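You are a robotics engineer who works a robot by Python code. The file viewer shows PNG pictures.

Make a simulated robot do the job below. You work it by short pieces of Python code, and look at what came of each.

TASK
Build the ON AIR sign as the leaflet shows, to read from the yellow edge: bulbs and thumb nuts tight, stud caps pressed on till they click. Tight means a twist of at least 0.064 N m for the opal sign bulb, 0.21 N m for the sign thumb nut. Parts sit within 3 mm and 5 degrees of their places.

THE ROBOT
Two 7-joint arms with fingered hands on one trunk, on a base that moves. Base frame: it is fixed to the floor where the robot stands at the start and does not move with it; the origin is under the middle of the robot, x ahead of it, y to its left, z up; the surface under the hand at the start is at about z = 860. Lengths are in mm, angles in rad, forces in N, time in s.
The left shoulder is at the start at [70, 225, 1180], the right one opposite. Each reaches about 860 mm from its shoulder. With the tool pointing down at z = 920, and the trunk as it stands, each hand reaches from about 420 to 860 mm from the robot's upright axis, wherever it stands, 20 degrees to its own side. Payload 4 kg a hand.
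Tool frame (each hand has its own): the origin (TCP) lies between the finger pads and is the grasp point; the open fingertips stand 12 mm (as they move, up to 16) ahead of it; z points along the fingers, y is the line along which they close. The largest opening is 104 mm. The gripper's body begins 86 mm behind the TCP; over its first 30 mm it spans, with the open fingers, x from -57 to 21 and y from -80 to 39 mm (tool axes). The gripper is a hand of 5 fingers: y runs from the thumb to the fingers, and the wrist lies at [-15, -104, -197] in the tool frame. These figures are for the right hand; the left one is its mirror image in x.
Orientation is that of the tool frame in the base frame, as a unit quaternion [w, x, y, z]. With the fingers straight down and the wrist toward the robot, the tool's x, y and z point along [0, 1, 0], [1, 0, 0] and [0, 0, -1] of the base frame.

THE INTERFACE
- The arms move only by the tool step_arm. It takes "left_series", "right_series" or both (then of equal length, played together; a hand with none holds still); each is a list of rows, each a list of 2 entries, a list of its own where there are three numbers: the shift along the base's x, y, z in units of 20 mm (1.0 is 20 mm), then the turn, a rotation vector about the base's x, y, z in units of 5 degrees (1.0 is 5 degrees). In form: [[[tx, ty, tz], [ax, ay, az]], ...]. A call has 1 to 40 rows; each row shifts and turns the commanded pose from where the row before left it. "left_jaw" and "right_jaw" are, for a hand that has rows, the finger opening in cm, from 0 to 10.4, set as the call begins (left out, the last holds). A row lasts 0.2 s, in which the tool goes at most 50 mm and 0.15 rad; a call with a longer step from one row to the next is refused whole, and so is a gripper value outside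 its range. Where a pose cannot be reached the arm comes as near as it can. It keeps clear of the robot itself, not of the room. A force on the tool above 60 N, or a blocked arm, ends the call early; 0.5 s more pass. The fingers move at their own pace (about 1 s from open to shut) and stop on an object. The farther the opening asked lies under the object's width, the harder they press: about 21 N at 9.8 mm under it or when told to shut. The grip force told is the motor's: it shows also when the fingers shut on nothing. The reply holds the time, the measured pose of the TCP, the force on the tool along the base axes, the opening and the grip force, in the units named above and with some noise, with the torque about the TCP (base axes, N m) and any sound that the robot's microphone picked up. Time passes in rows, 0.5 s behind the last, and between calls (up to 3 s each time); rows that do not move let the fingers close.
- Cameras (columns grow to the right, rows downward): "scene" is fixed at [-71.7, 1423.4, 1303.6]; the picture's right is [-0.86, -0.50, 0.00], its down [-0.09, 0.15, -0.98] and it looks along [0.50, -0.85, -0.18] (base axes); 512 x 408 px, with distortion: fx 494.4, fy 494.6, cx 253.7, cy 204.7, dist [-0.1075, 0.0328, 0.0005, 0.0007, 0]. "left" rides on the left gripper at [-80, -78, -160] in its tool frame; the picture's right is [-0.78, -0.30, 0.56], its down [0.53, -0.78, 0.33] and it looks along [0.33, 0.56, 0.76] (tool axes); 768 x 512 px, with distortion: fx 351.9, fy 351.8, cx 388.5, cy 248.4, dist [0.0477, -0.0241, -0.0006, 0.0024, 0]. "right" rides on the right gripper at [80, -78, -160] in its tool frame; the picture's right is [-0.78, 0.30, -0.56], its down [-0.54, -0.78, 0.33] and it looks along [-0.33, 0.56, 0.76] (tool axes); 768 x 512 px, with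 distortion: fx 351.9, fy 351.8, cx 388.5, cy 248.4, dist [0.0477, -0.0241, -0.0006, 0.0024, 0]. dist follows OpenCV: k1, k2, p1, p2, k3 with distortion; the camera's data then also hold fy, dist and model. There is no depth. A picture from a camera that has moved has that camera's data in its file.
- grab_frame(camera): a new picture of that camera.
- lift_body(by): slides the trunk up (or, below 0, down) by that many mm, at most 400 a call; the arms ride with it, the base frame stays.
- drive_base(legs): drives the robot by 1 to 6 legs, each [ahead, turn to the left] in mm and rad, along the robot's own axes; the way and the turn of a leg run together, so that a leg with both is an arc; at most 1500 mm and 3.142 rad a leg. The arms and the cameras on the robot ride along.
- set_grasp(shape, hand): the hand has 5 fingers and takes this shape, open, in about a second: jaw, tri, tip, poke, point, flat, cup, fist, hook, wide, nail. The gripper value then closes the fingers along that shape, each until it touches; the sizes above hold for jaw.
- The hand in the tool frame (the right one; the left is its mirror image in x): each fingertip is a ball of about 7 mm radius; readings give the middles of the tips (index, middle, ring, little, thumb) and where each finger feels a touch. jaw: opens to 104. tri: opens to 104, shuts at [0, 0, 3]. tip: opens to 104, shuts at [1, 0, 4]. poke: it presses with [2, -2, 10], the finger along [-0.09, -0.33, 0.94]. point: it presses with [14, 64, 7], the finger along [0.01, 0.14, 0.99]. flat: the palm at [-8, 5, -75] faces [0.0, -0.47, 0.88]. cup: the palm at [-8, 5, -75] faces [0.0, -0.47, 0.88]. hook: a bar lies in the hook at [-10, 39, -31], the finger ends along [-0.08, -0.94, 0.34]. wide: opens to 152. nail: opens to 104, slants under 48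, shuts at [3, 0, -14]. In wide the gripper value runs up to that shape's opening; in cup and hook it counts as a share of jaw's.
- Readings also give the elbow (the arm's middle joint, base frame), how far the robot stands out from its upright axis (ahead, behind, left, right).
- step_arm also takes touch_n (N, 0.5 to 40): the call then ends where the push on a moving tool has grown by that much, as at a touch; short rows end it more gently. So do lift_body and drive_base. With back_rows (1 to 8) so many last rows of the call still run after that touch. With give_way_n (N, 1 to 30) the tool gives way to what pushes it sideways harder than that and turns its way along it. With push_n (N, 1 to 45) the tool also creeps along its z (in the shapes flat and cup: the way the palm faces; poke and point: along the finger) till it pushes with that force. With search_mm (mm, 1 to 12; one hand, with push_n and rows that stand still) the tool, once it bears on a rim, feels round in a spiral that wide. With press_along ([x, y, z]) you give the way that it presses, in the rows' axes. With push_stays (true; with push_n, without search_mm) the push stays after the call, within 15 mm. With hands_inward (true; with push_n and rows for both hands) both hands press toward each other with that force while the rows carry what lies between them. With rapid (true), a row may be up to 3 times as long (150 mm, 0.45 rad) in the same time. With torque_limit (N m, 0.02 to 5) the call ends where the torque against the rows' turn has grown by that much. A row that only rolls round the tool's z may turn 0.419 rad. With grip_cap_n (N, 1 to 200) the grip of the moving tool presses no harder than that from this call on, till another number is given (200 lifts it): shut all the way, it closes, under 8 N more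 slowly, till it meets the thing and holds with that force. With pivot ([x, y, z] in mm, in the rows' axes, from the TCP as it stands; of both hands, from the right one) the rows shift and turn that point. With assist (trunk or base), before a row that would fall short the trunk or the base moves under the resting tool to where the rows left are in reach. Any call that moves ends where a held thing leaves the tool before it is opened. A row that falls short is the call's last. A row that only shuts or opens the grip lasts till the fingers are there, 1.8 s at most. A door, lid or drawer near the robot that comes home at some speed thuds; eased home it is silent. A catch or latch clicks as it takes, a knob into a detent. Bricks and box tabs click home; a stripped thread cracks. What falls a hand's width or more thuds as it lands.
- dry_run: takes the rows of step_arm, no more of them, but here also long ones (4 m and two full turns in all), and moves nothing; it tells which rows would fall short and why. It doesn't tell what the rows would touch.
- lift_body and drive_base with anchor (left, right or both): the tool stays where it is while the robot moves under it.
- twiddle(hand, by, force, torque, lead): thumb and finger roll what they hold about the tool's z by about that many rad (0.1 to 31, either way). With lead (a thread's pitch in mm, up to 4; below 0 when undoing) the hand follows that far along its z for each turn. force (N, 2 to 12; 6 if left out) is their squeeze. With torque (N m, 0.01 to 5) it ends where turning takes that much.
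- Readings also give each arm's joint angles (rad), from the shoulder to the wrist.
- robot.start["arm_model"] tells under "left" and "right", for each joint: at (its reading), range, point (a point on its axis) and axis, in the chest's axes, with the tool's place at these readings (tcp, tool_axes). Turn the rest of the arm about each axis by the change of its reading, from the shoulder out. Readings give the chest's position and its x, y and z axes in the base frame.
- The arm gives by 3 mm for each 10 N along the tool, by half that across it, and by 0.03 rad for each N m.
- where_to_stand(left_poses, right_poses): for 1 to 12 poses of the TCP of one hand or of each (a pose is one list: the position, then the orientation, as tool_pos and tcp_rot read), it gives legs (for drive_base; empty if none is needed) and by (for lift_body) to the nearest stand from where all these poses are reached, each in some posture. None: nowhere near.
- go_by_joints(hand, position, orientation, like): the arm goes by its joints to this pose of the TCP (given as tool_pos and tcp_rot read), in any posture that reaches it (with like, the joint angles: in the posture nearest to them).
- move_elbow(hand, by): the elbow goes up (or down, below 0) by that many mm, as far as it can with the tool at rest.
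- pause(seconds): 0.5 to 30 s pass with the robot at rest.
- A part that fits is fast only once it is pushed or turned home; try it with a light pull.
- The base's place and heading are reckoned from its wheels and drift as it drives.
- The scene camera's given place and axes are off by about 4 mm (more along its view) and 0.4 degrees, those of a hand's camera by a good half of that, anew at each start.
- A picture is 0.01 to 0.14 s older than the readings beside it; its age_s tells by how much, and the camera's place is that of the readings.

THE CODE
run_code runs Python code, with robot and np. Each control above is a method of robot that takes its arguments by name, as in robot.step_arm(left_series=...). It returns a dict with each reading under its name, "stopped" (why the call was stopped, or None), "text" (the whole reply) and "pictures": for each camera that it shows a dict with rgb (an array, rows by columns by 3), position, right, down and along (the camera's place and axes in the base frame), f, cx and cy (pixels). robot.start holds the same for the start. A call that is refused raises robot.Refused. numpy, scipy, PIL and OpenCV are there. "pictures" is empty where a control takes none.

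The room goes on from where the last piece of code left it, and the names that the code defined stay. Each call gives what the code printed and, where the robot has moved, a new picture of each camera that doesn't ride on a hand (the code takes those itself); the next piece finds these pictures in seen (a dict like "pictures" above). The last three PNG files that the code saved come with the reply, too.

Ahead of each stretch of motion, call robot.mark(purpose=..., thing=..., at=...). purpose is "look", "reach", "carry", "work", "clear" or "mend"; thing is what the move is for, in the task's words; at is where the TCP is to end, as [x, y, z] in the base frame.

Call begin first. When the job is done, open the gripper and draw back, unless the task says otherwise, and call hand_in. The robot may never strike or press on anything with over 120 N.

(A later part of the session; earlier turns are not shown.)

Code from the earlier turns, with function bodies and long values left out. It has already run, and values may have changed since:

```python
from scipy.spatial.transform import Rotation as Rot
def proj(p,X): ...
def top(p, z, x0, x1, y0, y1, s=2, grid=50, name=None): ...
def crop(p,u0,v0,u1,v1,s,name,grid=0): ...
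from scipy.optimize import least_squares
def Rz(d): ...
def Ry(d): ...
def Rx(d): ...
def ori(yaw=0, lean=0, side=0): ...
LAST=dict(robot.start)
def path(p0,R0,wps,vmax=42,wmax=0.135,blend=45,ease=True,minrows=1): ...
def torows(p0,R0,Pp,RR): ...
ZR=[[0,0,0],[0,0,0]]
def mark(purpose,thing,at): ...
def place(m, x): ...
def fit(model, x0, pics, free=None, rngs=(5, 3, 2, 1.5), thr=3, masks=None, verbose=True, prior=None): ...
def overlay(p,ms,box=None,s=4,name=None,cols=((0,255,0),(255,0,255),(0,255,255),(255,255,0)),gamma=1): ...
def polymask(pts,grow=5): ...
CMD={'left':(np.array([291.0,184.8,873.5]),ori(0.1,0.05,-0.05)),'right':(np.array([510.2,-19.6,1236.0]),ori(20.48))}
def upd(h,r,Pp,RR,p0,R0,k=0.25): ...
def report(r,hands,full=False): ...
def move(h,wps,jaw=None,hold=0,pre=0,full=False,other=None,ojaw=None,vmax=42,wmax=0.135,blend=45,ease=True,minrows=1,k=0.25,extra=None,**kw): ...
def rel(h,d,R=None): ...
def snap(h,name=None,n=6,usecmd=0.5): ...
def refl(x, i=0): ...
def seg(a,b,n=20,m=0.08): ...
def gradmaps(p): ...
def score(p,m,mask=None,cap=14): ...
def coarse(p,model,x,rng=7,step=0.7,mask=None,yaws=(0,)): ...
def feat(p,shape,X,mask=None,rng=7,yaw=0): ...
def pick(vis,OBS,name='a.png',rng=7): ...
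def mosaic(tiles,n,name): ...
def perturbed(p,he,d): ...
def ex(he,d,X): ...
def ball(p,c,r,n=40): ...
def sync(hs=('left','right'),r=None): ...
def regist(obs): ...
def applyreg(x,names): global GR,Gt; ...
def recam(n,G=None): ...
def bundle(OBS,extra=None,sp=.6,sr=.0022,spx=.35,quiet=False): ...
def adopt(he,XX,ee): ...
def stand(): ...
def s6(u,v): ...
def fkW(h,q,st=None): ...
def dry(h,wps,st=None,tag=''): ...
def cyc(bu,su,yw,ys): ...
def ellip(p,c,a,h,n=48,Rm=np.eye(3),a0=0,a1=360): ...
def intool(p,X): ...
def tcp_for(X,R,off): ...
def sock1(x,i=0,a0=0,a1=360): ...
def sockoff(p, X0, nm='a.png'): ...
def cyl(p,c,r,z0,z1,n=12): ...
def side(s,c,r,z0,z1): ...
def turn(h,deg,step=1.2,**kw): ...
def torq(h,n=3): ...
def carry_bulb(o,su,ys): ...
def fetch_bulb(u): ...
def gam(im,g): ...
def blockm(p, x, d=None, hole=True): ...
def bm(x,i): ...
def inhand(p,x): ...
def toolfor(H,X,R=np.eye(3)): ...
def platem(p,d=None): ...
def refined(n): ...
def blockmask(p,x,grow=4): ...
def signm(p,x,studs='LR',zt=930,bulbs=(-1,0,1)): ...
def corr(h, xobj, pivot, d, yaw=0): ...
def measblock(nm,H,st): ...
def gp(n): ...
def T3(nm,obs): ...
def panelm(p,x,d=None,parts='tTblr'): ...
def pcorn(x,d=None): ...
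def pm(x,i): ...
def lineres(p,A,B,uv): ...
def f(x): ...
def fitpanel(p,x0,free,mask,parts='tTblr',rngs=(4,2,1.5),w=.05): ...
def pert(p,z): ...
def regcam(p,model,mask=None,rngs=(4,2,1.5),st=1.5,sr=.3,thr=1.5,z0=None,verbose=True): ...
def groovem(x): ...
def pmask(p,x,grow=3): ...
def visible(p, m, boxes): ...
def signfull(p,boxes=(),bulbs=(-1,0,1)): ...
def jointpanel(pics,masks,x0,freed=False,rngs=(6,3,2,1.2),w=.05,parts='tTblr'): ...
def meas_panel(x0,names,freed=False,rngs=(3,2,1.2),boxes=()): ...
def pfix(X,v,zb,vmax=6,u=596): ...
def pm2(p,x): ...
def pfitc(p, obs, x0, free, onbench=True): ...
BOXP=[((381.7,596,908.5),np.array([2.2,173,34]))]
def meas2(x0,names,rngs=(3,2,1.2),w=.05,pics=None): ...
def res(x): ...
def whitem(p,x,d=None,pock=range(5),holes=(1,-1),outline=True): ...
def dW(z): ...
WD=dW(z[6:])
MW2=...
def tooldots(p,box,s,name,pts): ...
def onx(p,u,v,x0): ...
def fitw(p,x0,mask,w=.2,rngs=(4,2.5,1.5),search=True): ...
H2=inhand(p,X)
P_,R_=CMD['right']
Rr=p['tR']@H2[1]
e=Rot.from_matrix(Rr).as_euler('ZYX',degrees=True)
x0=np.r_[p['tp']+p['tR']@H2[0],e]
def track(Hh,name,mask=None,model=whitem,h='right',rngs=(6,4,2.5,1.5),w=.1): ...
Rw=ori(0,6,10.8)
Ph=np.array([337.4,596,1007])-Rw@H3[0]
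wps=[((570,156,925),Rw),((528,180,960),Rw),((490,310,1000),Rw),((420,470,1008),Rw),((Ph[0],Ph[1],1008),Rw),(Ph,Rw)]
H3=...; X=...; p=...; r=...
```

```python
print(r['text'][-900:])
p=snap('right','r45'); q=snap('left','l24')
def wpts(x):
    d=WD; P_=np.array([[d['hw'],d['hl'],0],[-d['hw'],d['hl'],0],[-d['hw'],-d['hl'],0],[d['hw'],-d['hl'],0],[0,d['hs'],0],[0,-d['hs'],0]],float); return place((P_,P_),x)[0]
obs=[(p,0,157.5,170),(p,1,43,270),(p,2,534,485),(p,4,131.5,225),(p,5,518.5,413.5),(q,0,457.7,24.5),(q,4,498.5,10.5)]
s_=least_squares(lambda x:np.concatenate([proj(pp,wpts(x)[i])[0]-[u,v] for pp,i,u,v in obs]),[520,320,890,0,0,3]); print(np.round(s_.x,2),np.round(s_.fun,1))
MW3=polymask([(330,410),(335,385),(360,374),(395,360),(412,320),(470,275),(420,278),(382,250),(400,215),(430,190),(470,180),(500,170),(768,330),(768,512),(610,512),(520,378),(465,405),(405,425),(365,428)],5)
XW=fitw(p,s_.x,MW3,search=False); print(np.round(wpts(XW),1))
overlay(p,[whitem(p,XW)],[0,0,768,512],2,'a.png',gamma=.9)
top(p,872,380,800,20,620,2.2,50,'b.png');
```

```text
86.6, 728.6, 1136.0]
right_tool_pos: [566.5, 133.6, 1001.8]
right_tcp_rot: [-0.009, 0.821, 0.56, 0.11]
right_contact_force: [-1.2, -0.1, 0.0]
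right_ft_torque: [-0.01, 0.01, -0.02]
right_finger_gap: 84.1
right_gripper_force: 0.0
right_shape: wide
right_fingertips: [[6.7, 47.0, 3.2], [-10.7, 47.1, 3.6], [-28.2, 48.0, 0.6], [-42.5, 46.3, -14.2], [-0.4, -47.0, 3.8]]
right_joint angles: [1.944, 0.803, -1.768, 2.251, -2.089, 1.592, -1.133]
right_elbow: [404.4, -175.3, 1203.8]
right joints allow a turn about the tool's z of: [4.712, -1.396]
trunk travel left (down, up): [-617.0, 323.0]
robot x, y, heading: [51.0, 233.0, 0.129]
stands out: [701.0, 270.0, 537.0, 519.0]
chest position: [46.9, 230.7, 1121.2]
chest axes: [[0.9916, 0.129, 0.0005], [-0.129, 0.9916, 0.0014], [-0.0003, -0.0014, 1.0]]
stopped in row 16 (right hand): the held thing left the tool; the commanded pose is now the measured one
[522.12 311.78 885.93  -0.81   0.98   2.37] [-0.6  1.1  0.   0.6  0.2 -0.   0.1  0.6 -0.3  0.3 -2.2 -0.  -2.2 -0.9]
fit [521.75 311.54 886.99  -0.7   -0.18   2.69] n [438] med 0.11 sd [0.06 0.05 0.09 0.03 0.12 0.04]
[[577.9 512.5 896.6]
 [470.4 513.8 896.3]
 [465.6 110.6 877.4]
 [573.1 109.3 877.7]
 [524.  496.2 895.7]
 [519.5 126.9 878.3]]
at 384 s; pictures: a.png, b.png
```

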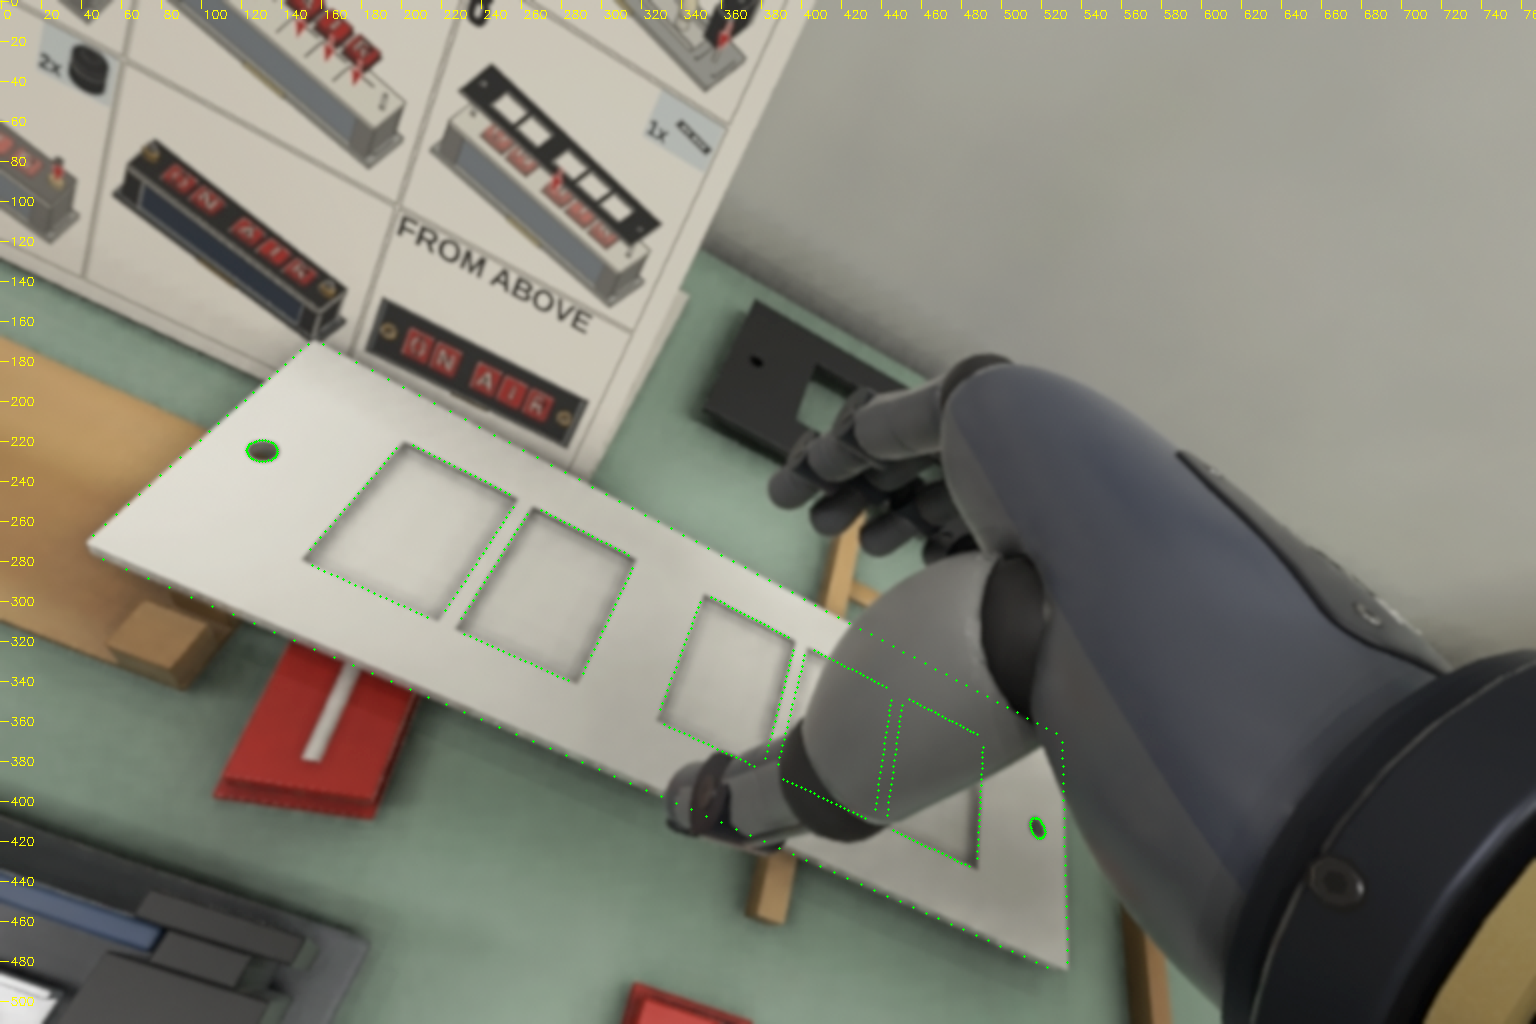

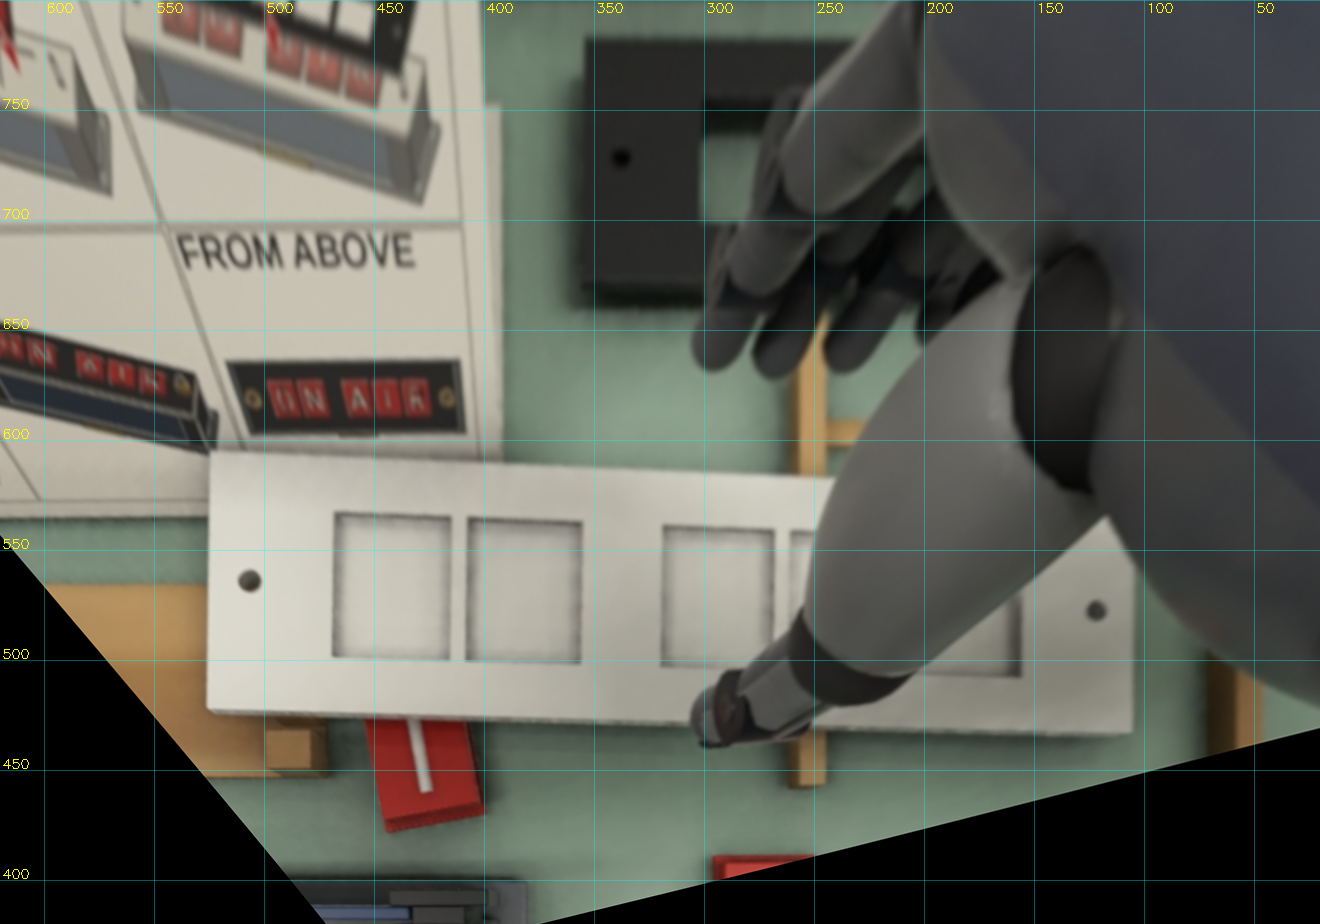

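```python
RLc=ori(-.7,1,-22); RRc=ori(-.7,1,17)
def ends(x,dl=0,dr=0,zl=-2.5,zr=-1.3):
    R=Rz(x[3])@Ry(x[4])@Rx(x[5]); c=np.array(x[:3])
    L_=c+R@[0,WD['hl']+7+dl,-7.5+zl]-RLc@[0,-.7,3.3]; R_=c+R@[0,-WD['hl']-7-dr,-7.5+zr]-RRc@[0,-.7,3.3]; return L_,R_
seq=[XW,[515,312,930,-.7,0,1.5],[505,400,990,0,0,0],[490,490,1006,0,0,0],[420,572,1006,0,0,0],[337.4,596,1004,0,0,0],[337.4,596,951.5,0,0,0]]
Ls,Rs_=zip(*[ends(x) for x in seq]); print(np.round(Ls[0],1),np.round(Rs_[0],1))
dry('left',[((430,700,1040),ori(-15,0,-12)),(Ls[0]+[0,25,60],RLc)]+[(l,RLc) for l in Ls])
dry('right',[(Rs_[0]+[0,-25,60],RRc)]+[(l,RRc) for l in Rs_])
```

```text
[525.  521.8 889.9] [519.9 102.4 871.6]
 left every row is in reach
 right every row is in reach
at 384 s; pictures: scene
```

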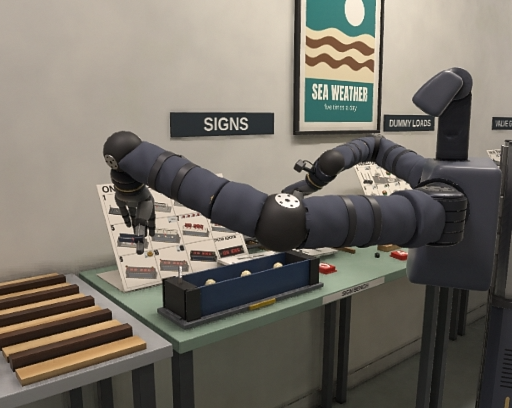

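```python
hl_=Ls[0]+[0,16,35]; hr_=Rs_[0]+[0,-16,35]
mark('mend','white letter plate',hr_)
r=robot.set_grasp(shape='tip',hand='right'); LAST.update(r)
r=robot.set_grasp(shape='tip',hand='left'); LAST.update(r)
r=move('left',[((430,700,1040),ori(-15,0,-12)),((510,560,980),RLc),(hl_,RLc)],jaw=52,other=[((505,170,975),ori(0,3,14)),(hr_,RRc)],ojaw=52,vmax=36,hold=1)
p=snap('right','r46'); q=snap('left','l25')
print(LAST['left_fingertips'],LAST['right_fingertips'])
overlay(p,[whitem(p,XW)],[0,0,768,512],2,'a.png',gamma=.9); overlay(q,[whitem(q,XW)],[0,0,768,512],2,'b.png',gamma=.9)
```

```text
left W [526.9 536.4 924. ] [ -0.89   1.2  -21.99] cmd [525.4 537.5 924.6] [ -0.75   1.05 -22.  ] F [-0.6 -0.7 -0.4] T [-0.019 -0.007  0.02 ] gap 51.9 grip 0.1 elbow [ 125.  722. 1073.] t 389.4
right W [519.6  86.6 908. ] [-0.82  1.36 16.94] cmd [519.8  86.3 907. ] [-0.73  1.09 16.98] F [ 1.  -0.4 -0.5] T [ 0.028  0.011 -0.01 ] gap 51.0 grip 0.2 elbow [ 236. -241. 1102.] t 389.4
[[0.1, 33.0, 4.3], [9.0, -4.1, -47.2], [24.7, -6.9, -55.3], [36.2, -9.1, -62.1], [0.4, -33.8, 2.9]] [[0.8, 33.5, 3.6], [-9.1, -4.9, -46.9], [-24.6, -7.7, -55.9], [-36.0, -8.4, -62.1], [-0.2, -34.2, 3.4]]
at 389 s; pictures: scene, a.png, b.png
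```

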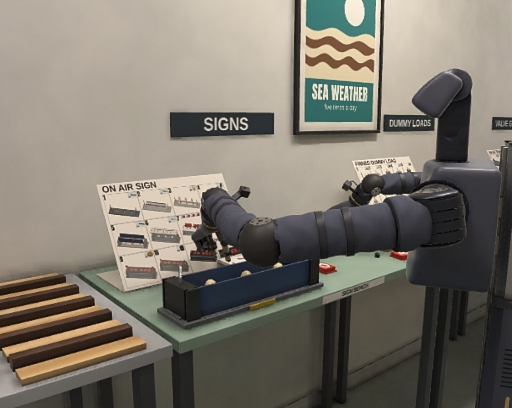

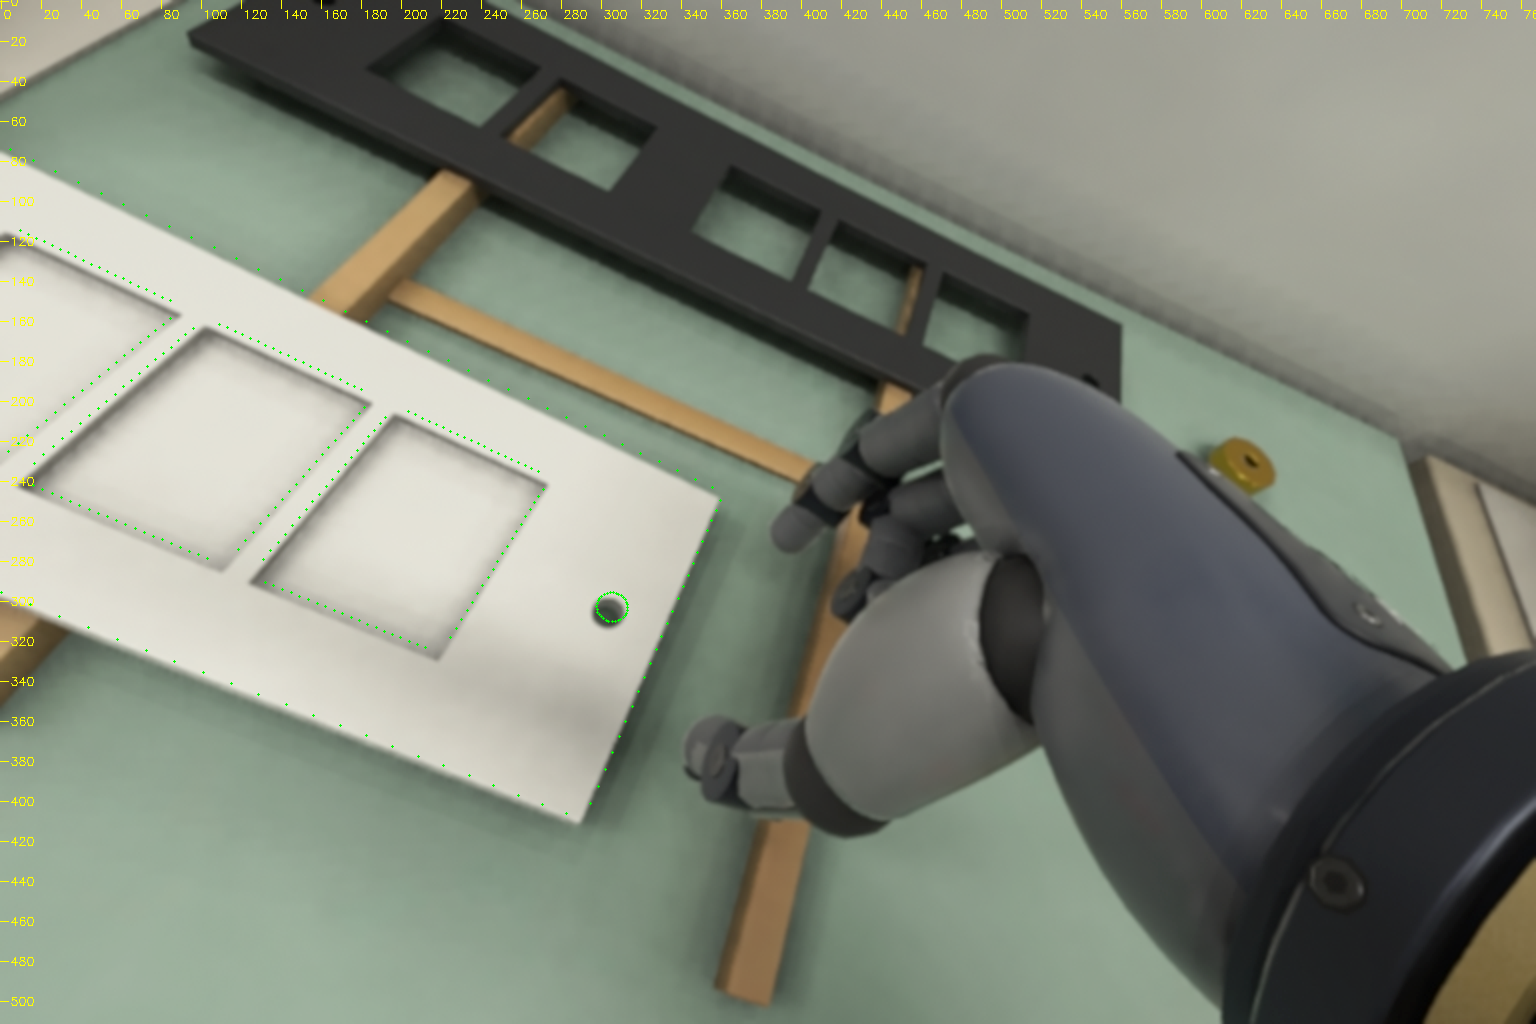

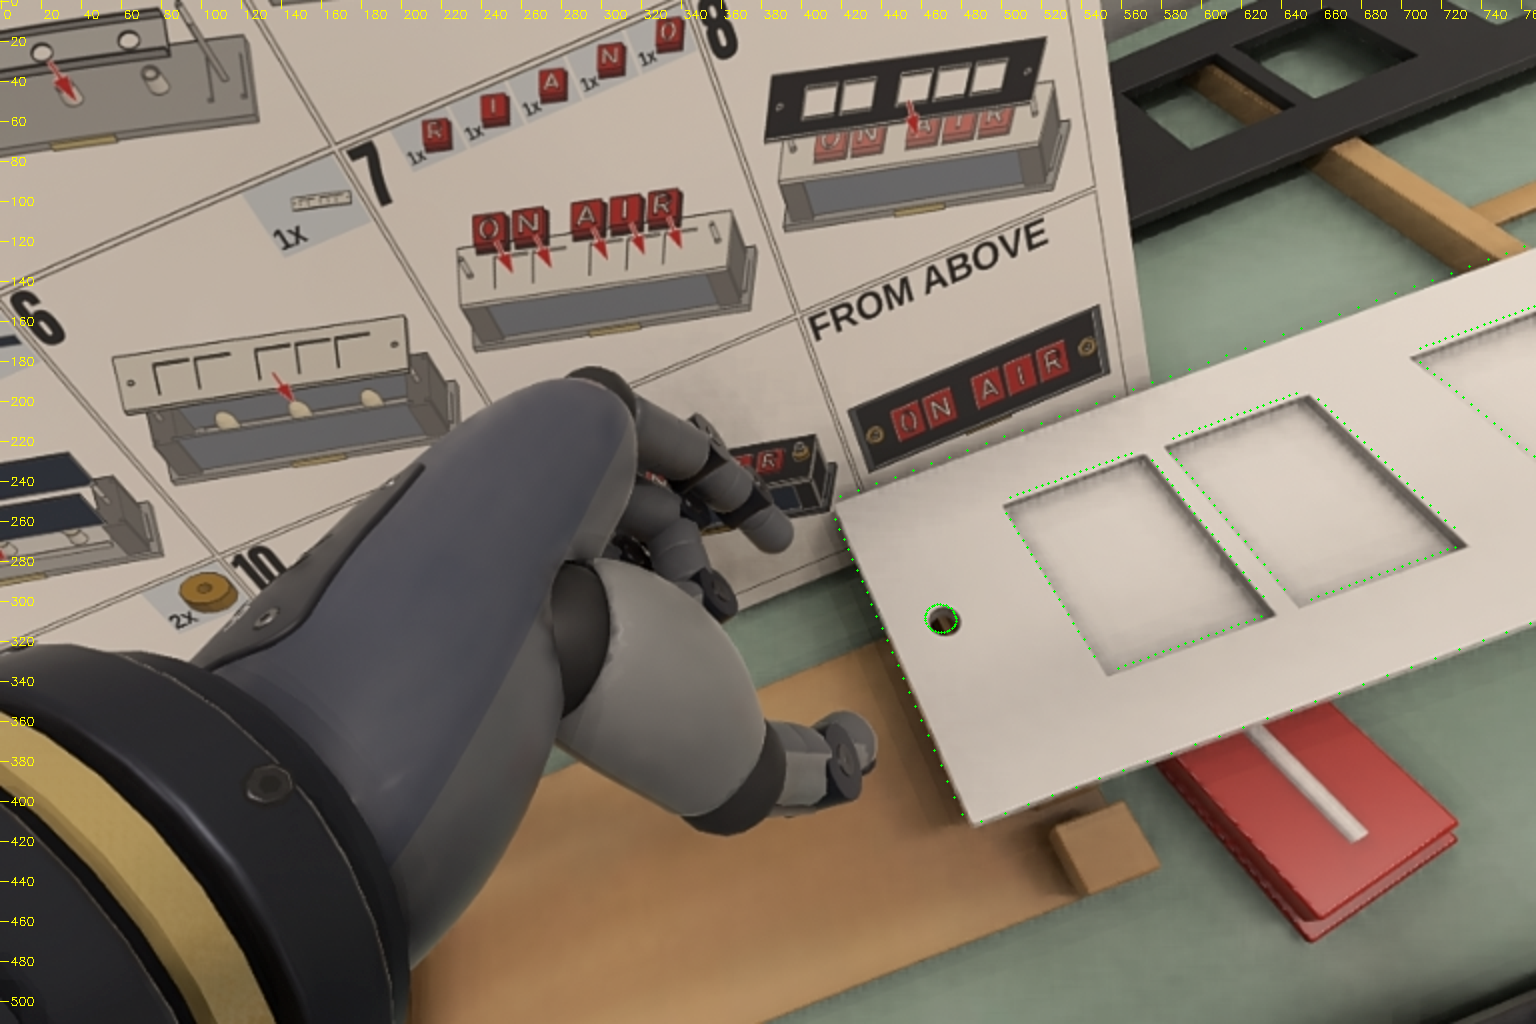

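```python
MTR=polymask([(338,378),(345,357),(400,355),(412,310),(412,290),(382,268),(395,240),(430,205),(470,180),(500,170),(768,330),(768,512),(610,512),(520,378),(465,405),(425,422),(360,412)],5)
MTL=polymask([(440,372),(425,354),(385,355),(368,305),(398,270),(385,245),(350,205),(300,180),(260,190),(0,330),(0,512),(205,512),(282,378),(340,405),(365,420),(430,402)],5)
Xr=fitw(p,XW,MTR); Xl=fitw(q,XW,MTL)
_,gr=ends(Xr); gl,_=ends(Xl)
gl=CMD['left'][0]+gl-q['tp']; gr=CMD['right'][0]+gr-p['tp']; print(np.round(gl,1),np.round(gr,1))
```

```text
fit [520.25 311.68 884.93  -0.61  -0.98   3.01] n [312] med 0.16 sd [0.1  0.06 0.19 0.05 0.15 0.11]
fit [521.14 310.57 884.38  -0.8   -0.49   2.6 ] n [311] med 0.14 sd [0.08 0.08 0.14 0.04 0.16 0.08]
[523.3 522.  887.6] [519.2 102.3 867.3]
at 389 s; pictures: none, as the robot has not moved
```

```python
gr[2]=872.2
def move2(wl,wr,vmax=20,blend=10,ease=True,hold=0,minrows=1,wmax=.135,k=.25,jl=None,jr=None,pre=0,**kw):
    P0={h:CMD[h] for h in CMD}; W_={'left':wl,'right':wr}
    n=max(len(path(*P0[h],W_[h],vmax,wmax,blend,ease,minrows)[0]) for h in W_)
    PP={h:path(*P0[h],W_[h],vmax,wmax,blend,ease,n) for h in W_}; assert len(PP['left'][0])==len(PP['right'][0])
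    a={h+'_series':[ZR]*pre+torows(*P0[h],*PP[h])+[ZR]*hold for h in W_}
    if jl is not None:a['left_jaw']=jl/10
    if jr is not None:a['right_jaw']=jr/10
    r=robot.step_arm(**a,**kw)
    for h in W_: upd(h,r,*PP[h],*P0[h],k)
    report(r,['left','right']); return r
mark('mend','white letter plate',gr)
r=move2([(gl+[0,6,8],RLc),(gl+[0,3,0],RLc)],[(gr+[0,-6,8],RRc),(gr+[0,-3,0],RRc)],vmax=5,blend=3,ease=False,touch_n=3)
if not r['stopped']:
    r=robot.step_arm(left_series=[ZR]*7,right_series=[ZR]*7,push_n=12,hands_inward=True); report(r,['left','right']); sync(r=r)
    print(r['left_mean force'] if 'left_mean force' in r else '',r.get('right_mean force'))
print(LAST['left_fingertips'],LAST['right_fingertips'])
p=snap('right','r47'); q=snap('left','l26')
crop(p,200,180,520,460,4,'a.png');crop(q,280,180,600,460,4,'b.png');
```

```text
left W [524.7 524.9 887.2] [ -0.91   1.27 -21.97] cmd [523.5 524.8 887.5] [ -0.75   1.07 -21.99] F [ 0.3  0.4 -0.1] T [ 0.014 -0.037  0.04 ] gap 51.9 grip 0.1 elbow [ 124.  719. 1051.] t 391.5
right W [519.6  99.8 874.3] [-0.82  1.39 16.89] cmd [519.3  99.5 872.8] [-0.73  1.1  16.97] F [-0.4 -0.   0.2] T [-0.026  0.012  0.01 ] gap 51.0 grip 0.1 elbow [ 257. -234. 1109.] t 391.5
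   left_touch: [[-4.3, 35.6, 0.8], -, -, -, [-4.2, -35.1, -0.2]]
   right_touch: [[3.8, 32.7, 4.9], -, -, -, [1.6, -33.5, 4.1]]
left W [523.6 520.2 888.1] [ -0.46   1.32 -21.62] cmd [523.5 524.8 887.5] [ -0.75   1.07 -21.99] F [ 0.2 13.4 -0.1] T [-0.015 -0.016  0.05 ] gap 52.4 grip 0.1 elbow [ 126.  719. 1052.] t 393.4
right W [518.6 108.  871.7] [-1.42  1.07 16.45] cmd [519.3  99.5 872.8] [-0.73  1.1  16.97] F [ -1.3 -14.9   0.9] T [-0.037 -0.014  0.02 ] gap 52.1 grip 0.0 elbow [ 265. -234. 1109.] t 393.4
[2.78, 7.91, 0.01] [-4.2, -8.85, 1.22]
[[0.1, 33.0, 4.3], [9.0, -4.1, -47.2], [24.7, -6.9, -55.3], [36.2, -9.1, -62.1], [1.8, -33.7, 2.4]] [[0.8, 33.5, 3.6], [-9.1, -4.9, -46.9], [-24.6, -7.7, -55.9], [-36.0, -8.4, -62.1], [-2.3, -34.4, 2.6]]
at 393 s; pictures: scene, a.png, b.png
```

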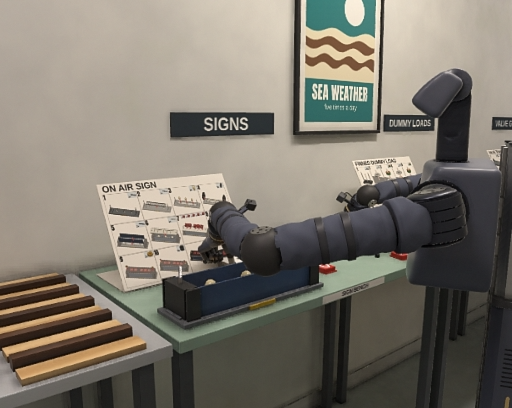

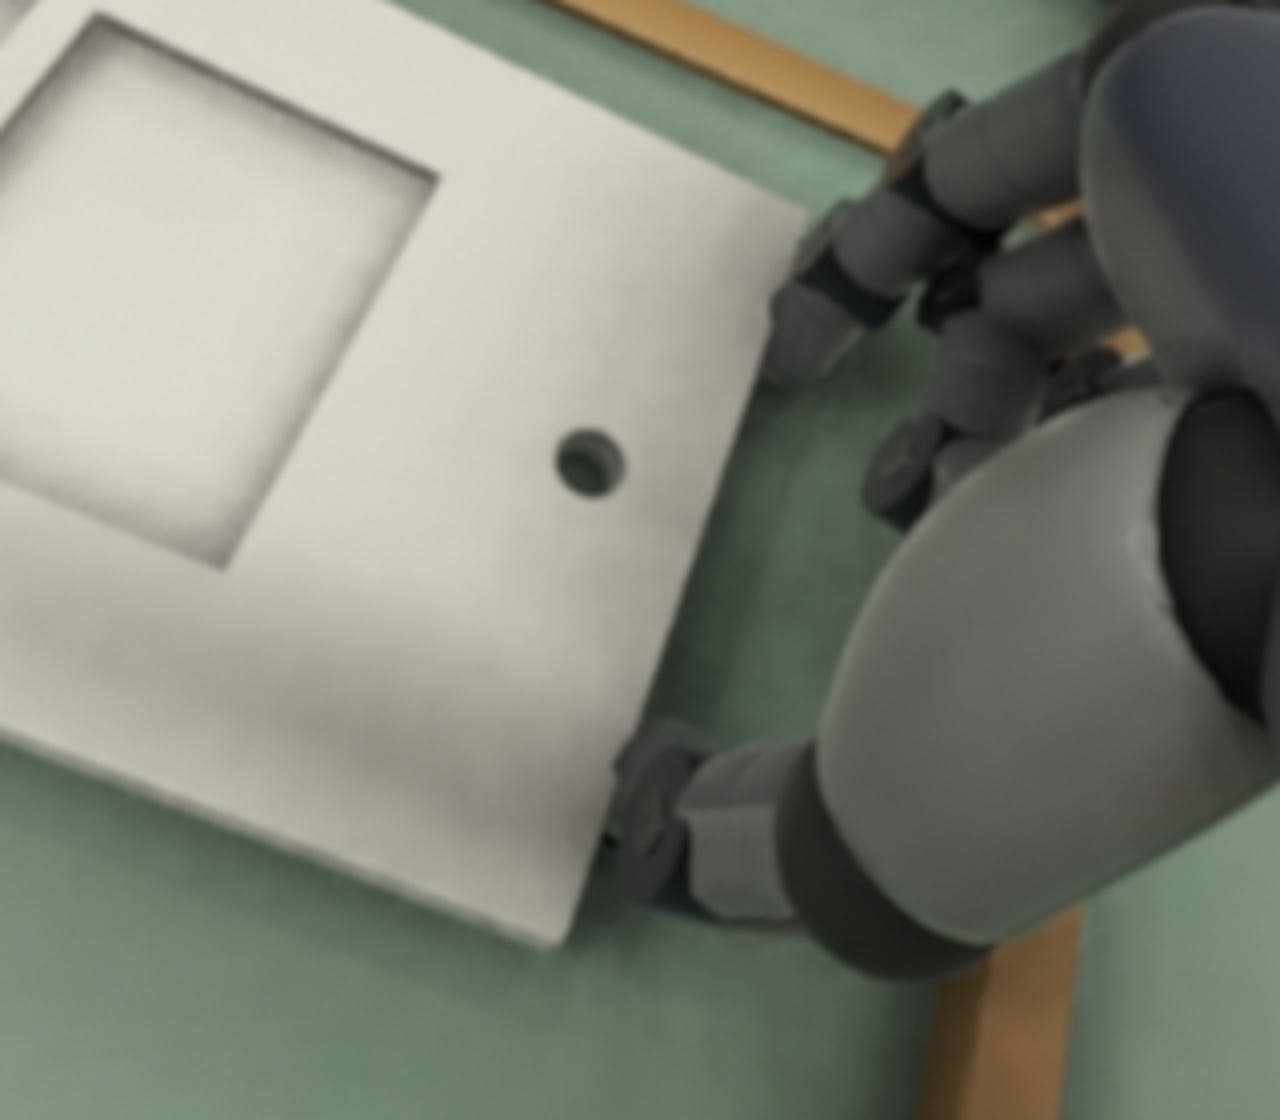

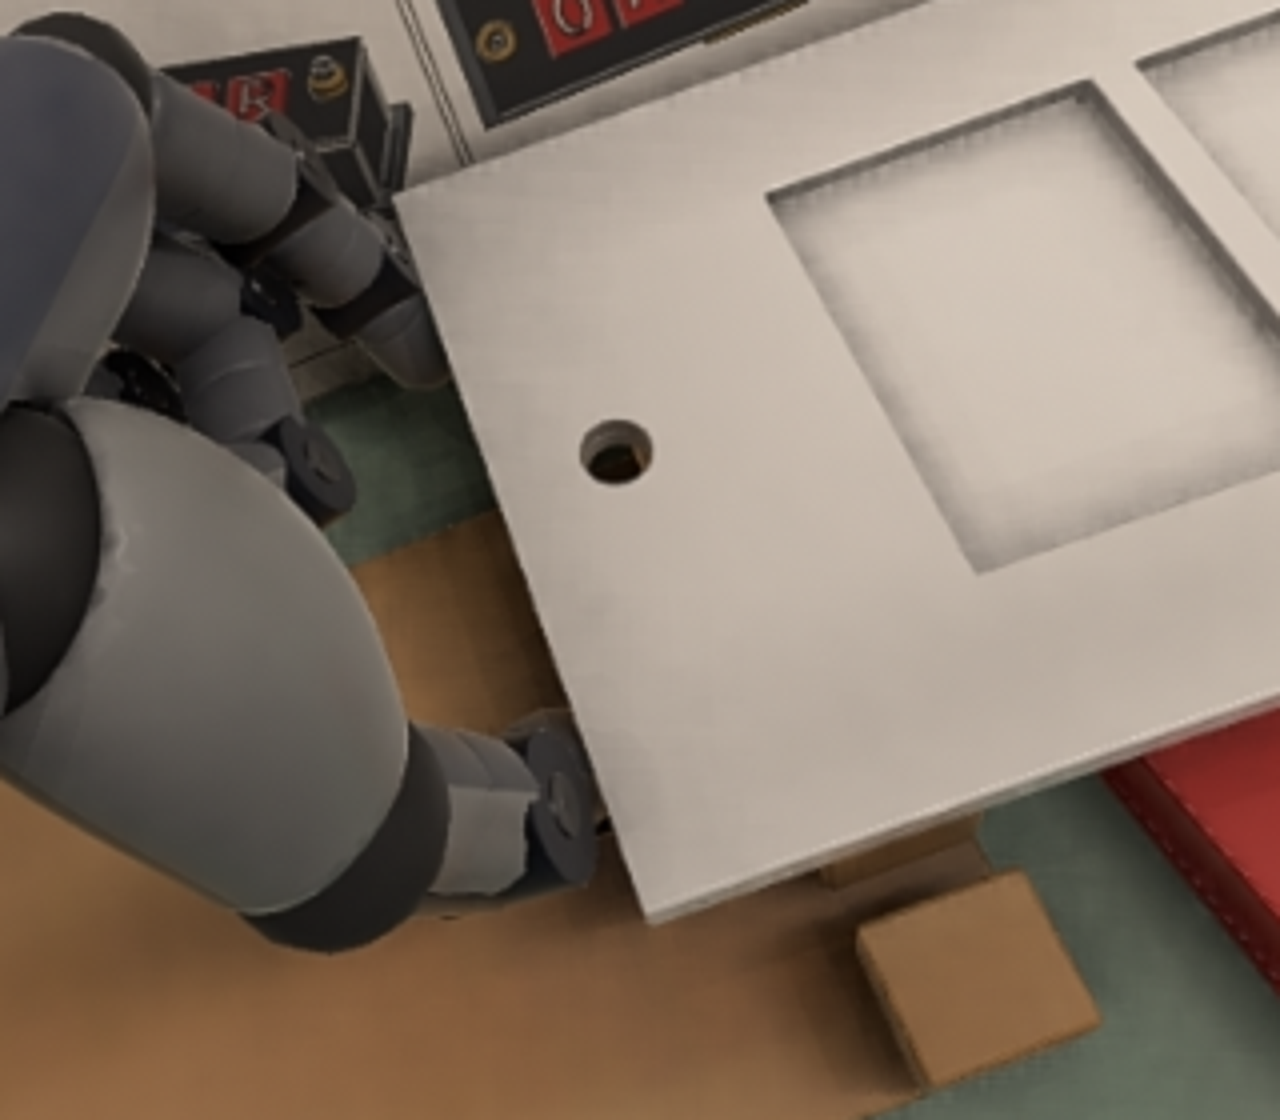

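```python
Xr=fitw(p,XW,MTR,rngs=(5,3,2,1.5)); Xl=fitw(q,XW,MTL,rngs=(5,3,2,1.5)); HR=inhand(p,Xr); HL=inhand(q,Xl)
def holeT(p,X,s): return intool(p,wpts(X)[4 if s>0 else 5])
print('holes in tool',holeT(q,Xl,1),holeT(p,Xr,-1))
mark('carry','white letter plate',(337.4,388,1000))
r=move2([rel('left',[-3,0,14])],[rel('right',[-3,0,24])],vmax=5,hold=2,push_n=13,hands_inward=True)
print(r['left_mean force'],r['right_mean force'])
p=snap('right','r48'); q=snap('left','l27')
def relfit(p,Hh,mask,rngs=(5,3,2,1.5)):
    e=Rot.from_matrix(p['tR']@Hh[1]).as_euler('ZYX',degrees=True); x0=np.r_[p['tp']+p['tR']@Hh[0],e]
    return x0
x0=Xr+np.r_[-3,0,19,0,0,-1.4]
Xr=fitw(p,x0,MTR,rngs=(6,4,2,1.5)); Xl=fitw(q,x0,MTL,rngs=(6,4,2,1.5)); print('holes in tool',holeT(q,Xl,1),holeT(p,Xr,-1))
overlay(p,[whitem(p,Xr)],[0,0,768,512],2,'a.png',gamma=.9); overlay(q,[whitem(q,Xl)],[0,0,768,512],2,'b.png',gamma=.9)
```

```text
fit [520.09 313.29 883.68  -0.68  -0.46   3.01] n [295] med 0.18 sd [0.1  0.08 0.17 0.05 0.13 0.09]
fit [520.3  313.52 885.49  -0.87  -0.41   2.81] n [289] med 0.09 sd [0.07 0.06 0.1  0.04 0.1  0.06]
  in tool [200.24  -4.45  46.56] rel. angles [  0.83   0.84 -13.43]
  in tool [-191.23   -3.49   78.49] rel. angles [-0.54  1.1  24.42]
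holes in tool [-22.8925438   -0.44693759   2.05721282] [20.42393542 -1.20297005  3.63970097]
   left_touch: [[-4.3, 34.2, 2.8], -, -, -, [-6.2, -35.0, 0.0]]
   right_touch: [[5.6, 32.1, 5.2], -, -, -, [4.6, -34.0, 3.8]]
left W [521.4 521.4 899.8] [ -0.65   1.01 -21.54] cmd [521.3 520.5 901. ] [ -0.5    1.25 -21.6 ] F [-0.2 13.4 -1.4] T [-0.03  -0.033 -0.09 ] gap 51.9 grip 0.0 elbow [ 124.  720. 1056.] t 395.7
right W [516.7 107.1 896. ] [-0.89  1.14 16.46] cmd [515.7 106.9 895.8] [-1.29  1.09 16.45] F [  0.1 -13.1  -1.7] T [-0.048  0.014  0.18 ] gap 52.3 grip 0.1 elbow [ 257. -234. 1107.] t 395.7
[5.03, 11.9, -1.53] [-5.23, -12.43, -2.14]
fit [517.62 314.42 903.13  -0.56   0.48   1.78] n [299] med 0.18 sd [0.09 0.09 0.17 0.05 0.13 0.09]
fit [518.04 313.5  901.48  -0.81   0.73   1.66] n [284] med 0.1 sd [0.07 0.06 0.11 0.04 0.1  0.06]
holes in tool [-24.11795563  -0.47587992   1.90702438] [21.98970254 -1.39593363  5.01709568]
at 396 s; pictures: scene, a.png, b.png
```

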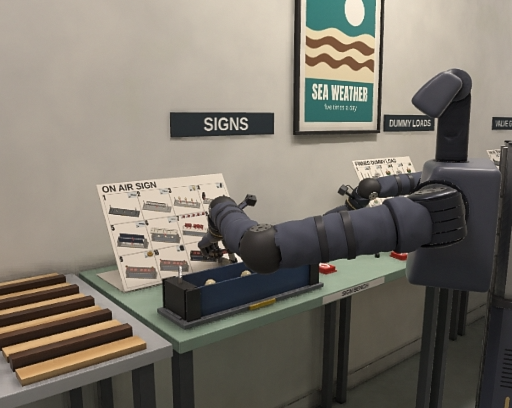

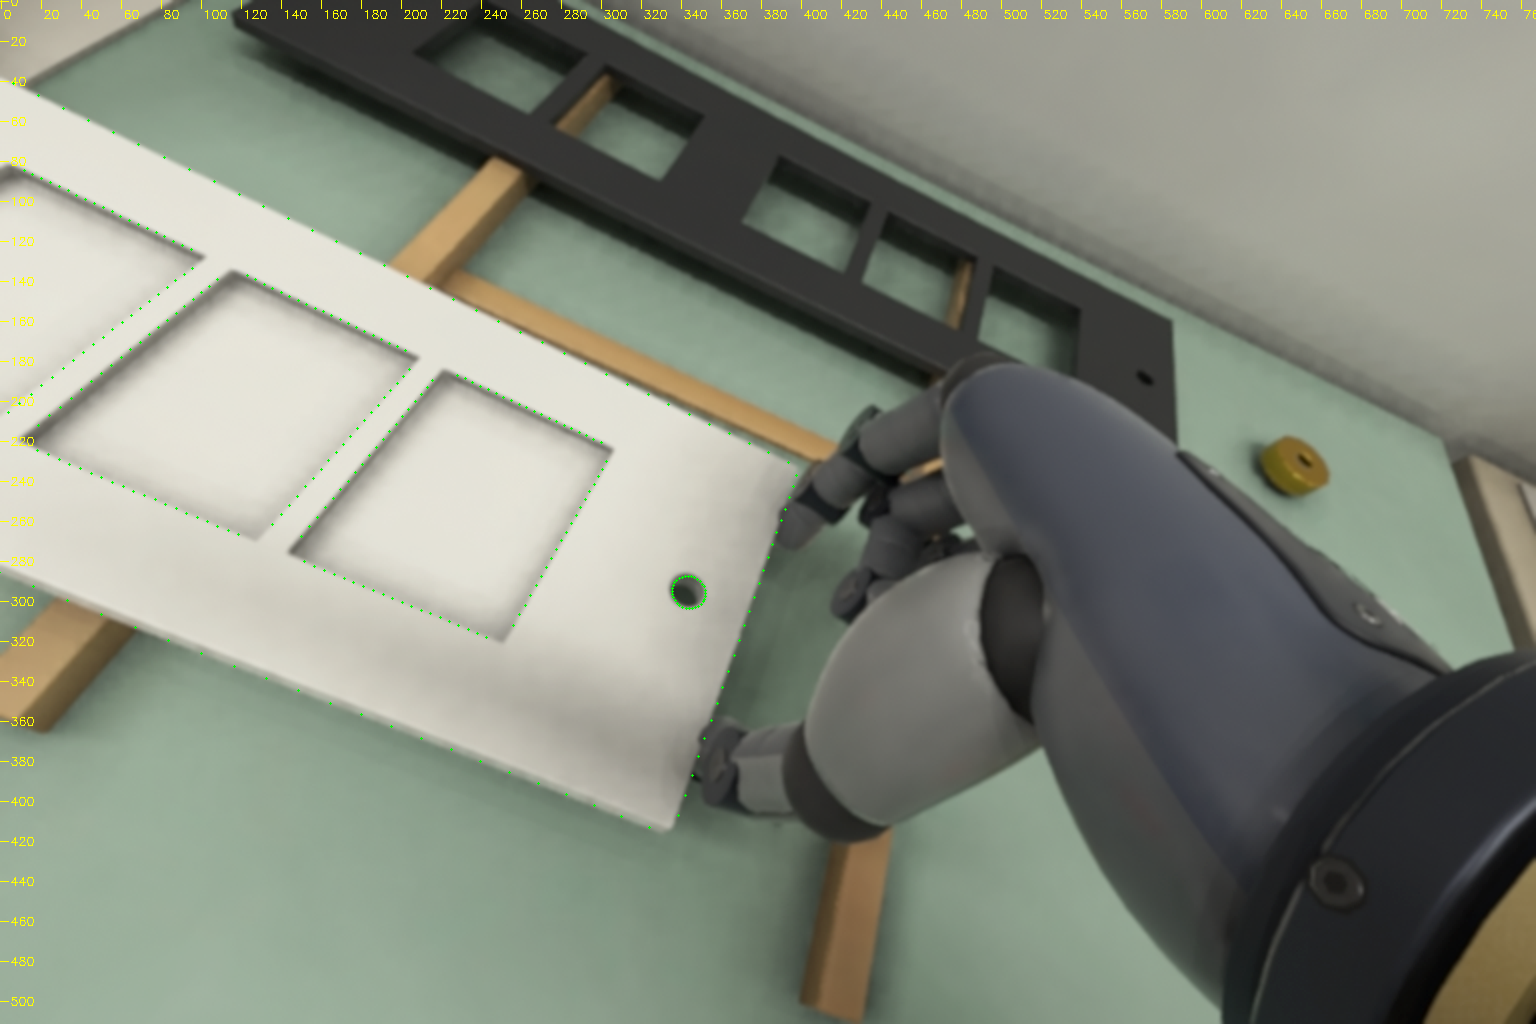

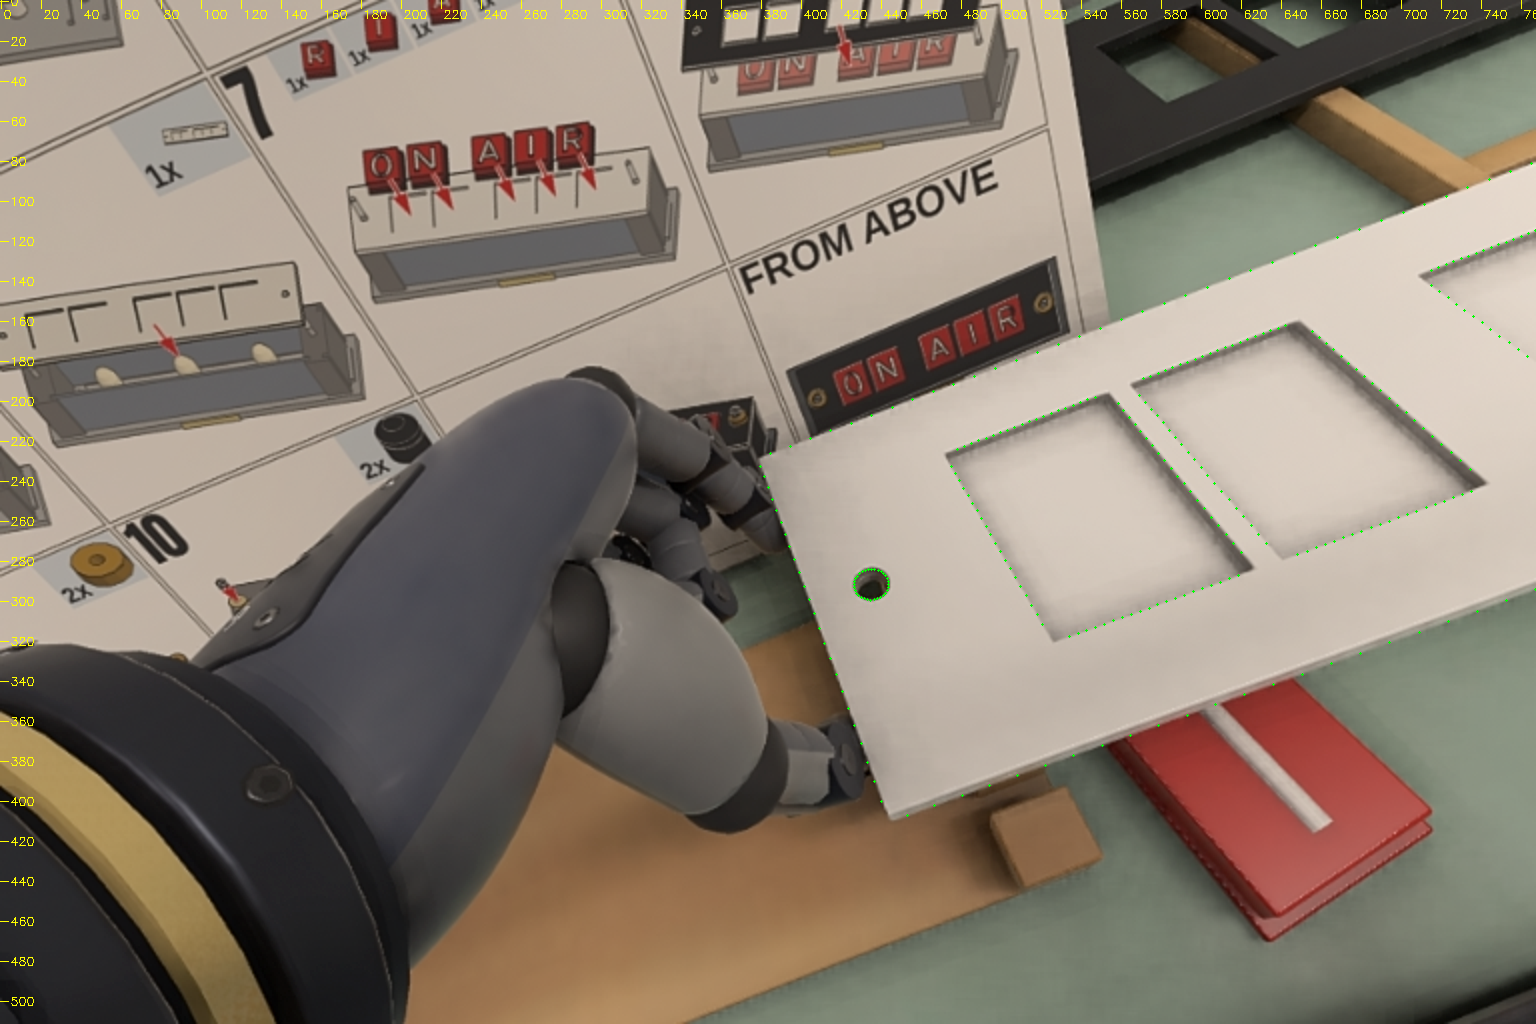

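```python
hL=holeT(q,Xl,1); hR=holeT(p,Xr,-1)
RL2=Rz(.2)@CMD['left'][1]; RR2=Rz(1.7)@CMD['right'][1]
def tg2(c,RL_=None,RR_=None):
    RL_=RL2 if RL_ is None else RL_; RR_=RR2 if RR_ is None else RR_; c=np.array(c,float)
    return (c+[0,184.9,0]-RL_@hL,RL_),(c-[0,184.9,0]-RR_@hR,RR_)
cs=[(508,318,950),(500,400,1000),(485,490,1010),(420,572,1010),(337.4,596,1008),(337.4,596,1004.5)]
wl,wr=zip(*[tg2(c) for c in cs]); print(np.round(wl[-1][0],1),np.round(wr[-1][0],1),np.linalg.norm(wl[-1][0]-wr[-1][0]),np.linalg.norm(CMD['left'][0]-CMD['right'][0]))
if dry('left',wl) and dry('right',wr):
    mark('carry','white letter plate',wr[-1][0])
    r=move2(wl,wr,vmax=20,blend=45,hold=2,push_n=15,hands_inward=True)
    print(r['left_mean force'],r['right_mean force'])
    p=snap('right','r49'); q=snap('left','l28'); s=snap('scene','s16')
    x0=np.array([337.4,596,1004.5,0,0,0])
    overlay(p,[whitem(p,x0),signfull(p,BOXP)],[0,0,768,512],2,'a.png',gamma=.8); overlay(q,[whitem(q,x0),signfull(q,BOXP)],[0,0,768,512],2,'b.png',gamma=.8); crop(s,140,200,360,335,6,'c.png')
```

```text
[338.  804.  997.4] [ 338.9  388.6 1003.1] 415.4748257189832 413.6751201680034
 left every row is in reach
 right every row is in reach
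  (far from the command: [ -0.3 -79.6   1.2] [-0.3   0.47 -0.25] )
  (far from the command: [-0.  77.9 -0.1] [ 0.33 -0.25  0.12] )
left W [336.7 724.3 998.5] [ -0.37   0.74 -21.91] cmd [337.7 724.4 998.6] [ -0.37   0.74 -21.91] F [0.2 0.6 0.6] T [-0.02   0.025  0.02 ] gap 52.0 grip 0.1 elbow [ -66.  797. 1083.] t 401.3
right W [ 339.2  467.  1003.9] [ 0.61  1.36 16.79] cmd [ 338.8  466.5 1003. ] [ 0.61  1.36 16.79] F [ 0.1  0.7 -0.4] T [ 0.016 -0.015  0.01 ] gap 51.2 grip 0.1 elbow [ 435.  164. 1201.] t 401.3
[-0.14, -0.11, 0.38] [-0.1, 0.32, 0.06]
at 401 s; pictures: scene, a.png, b.png, c.png
```

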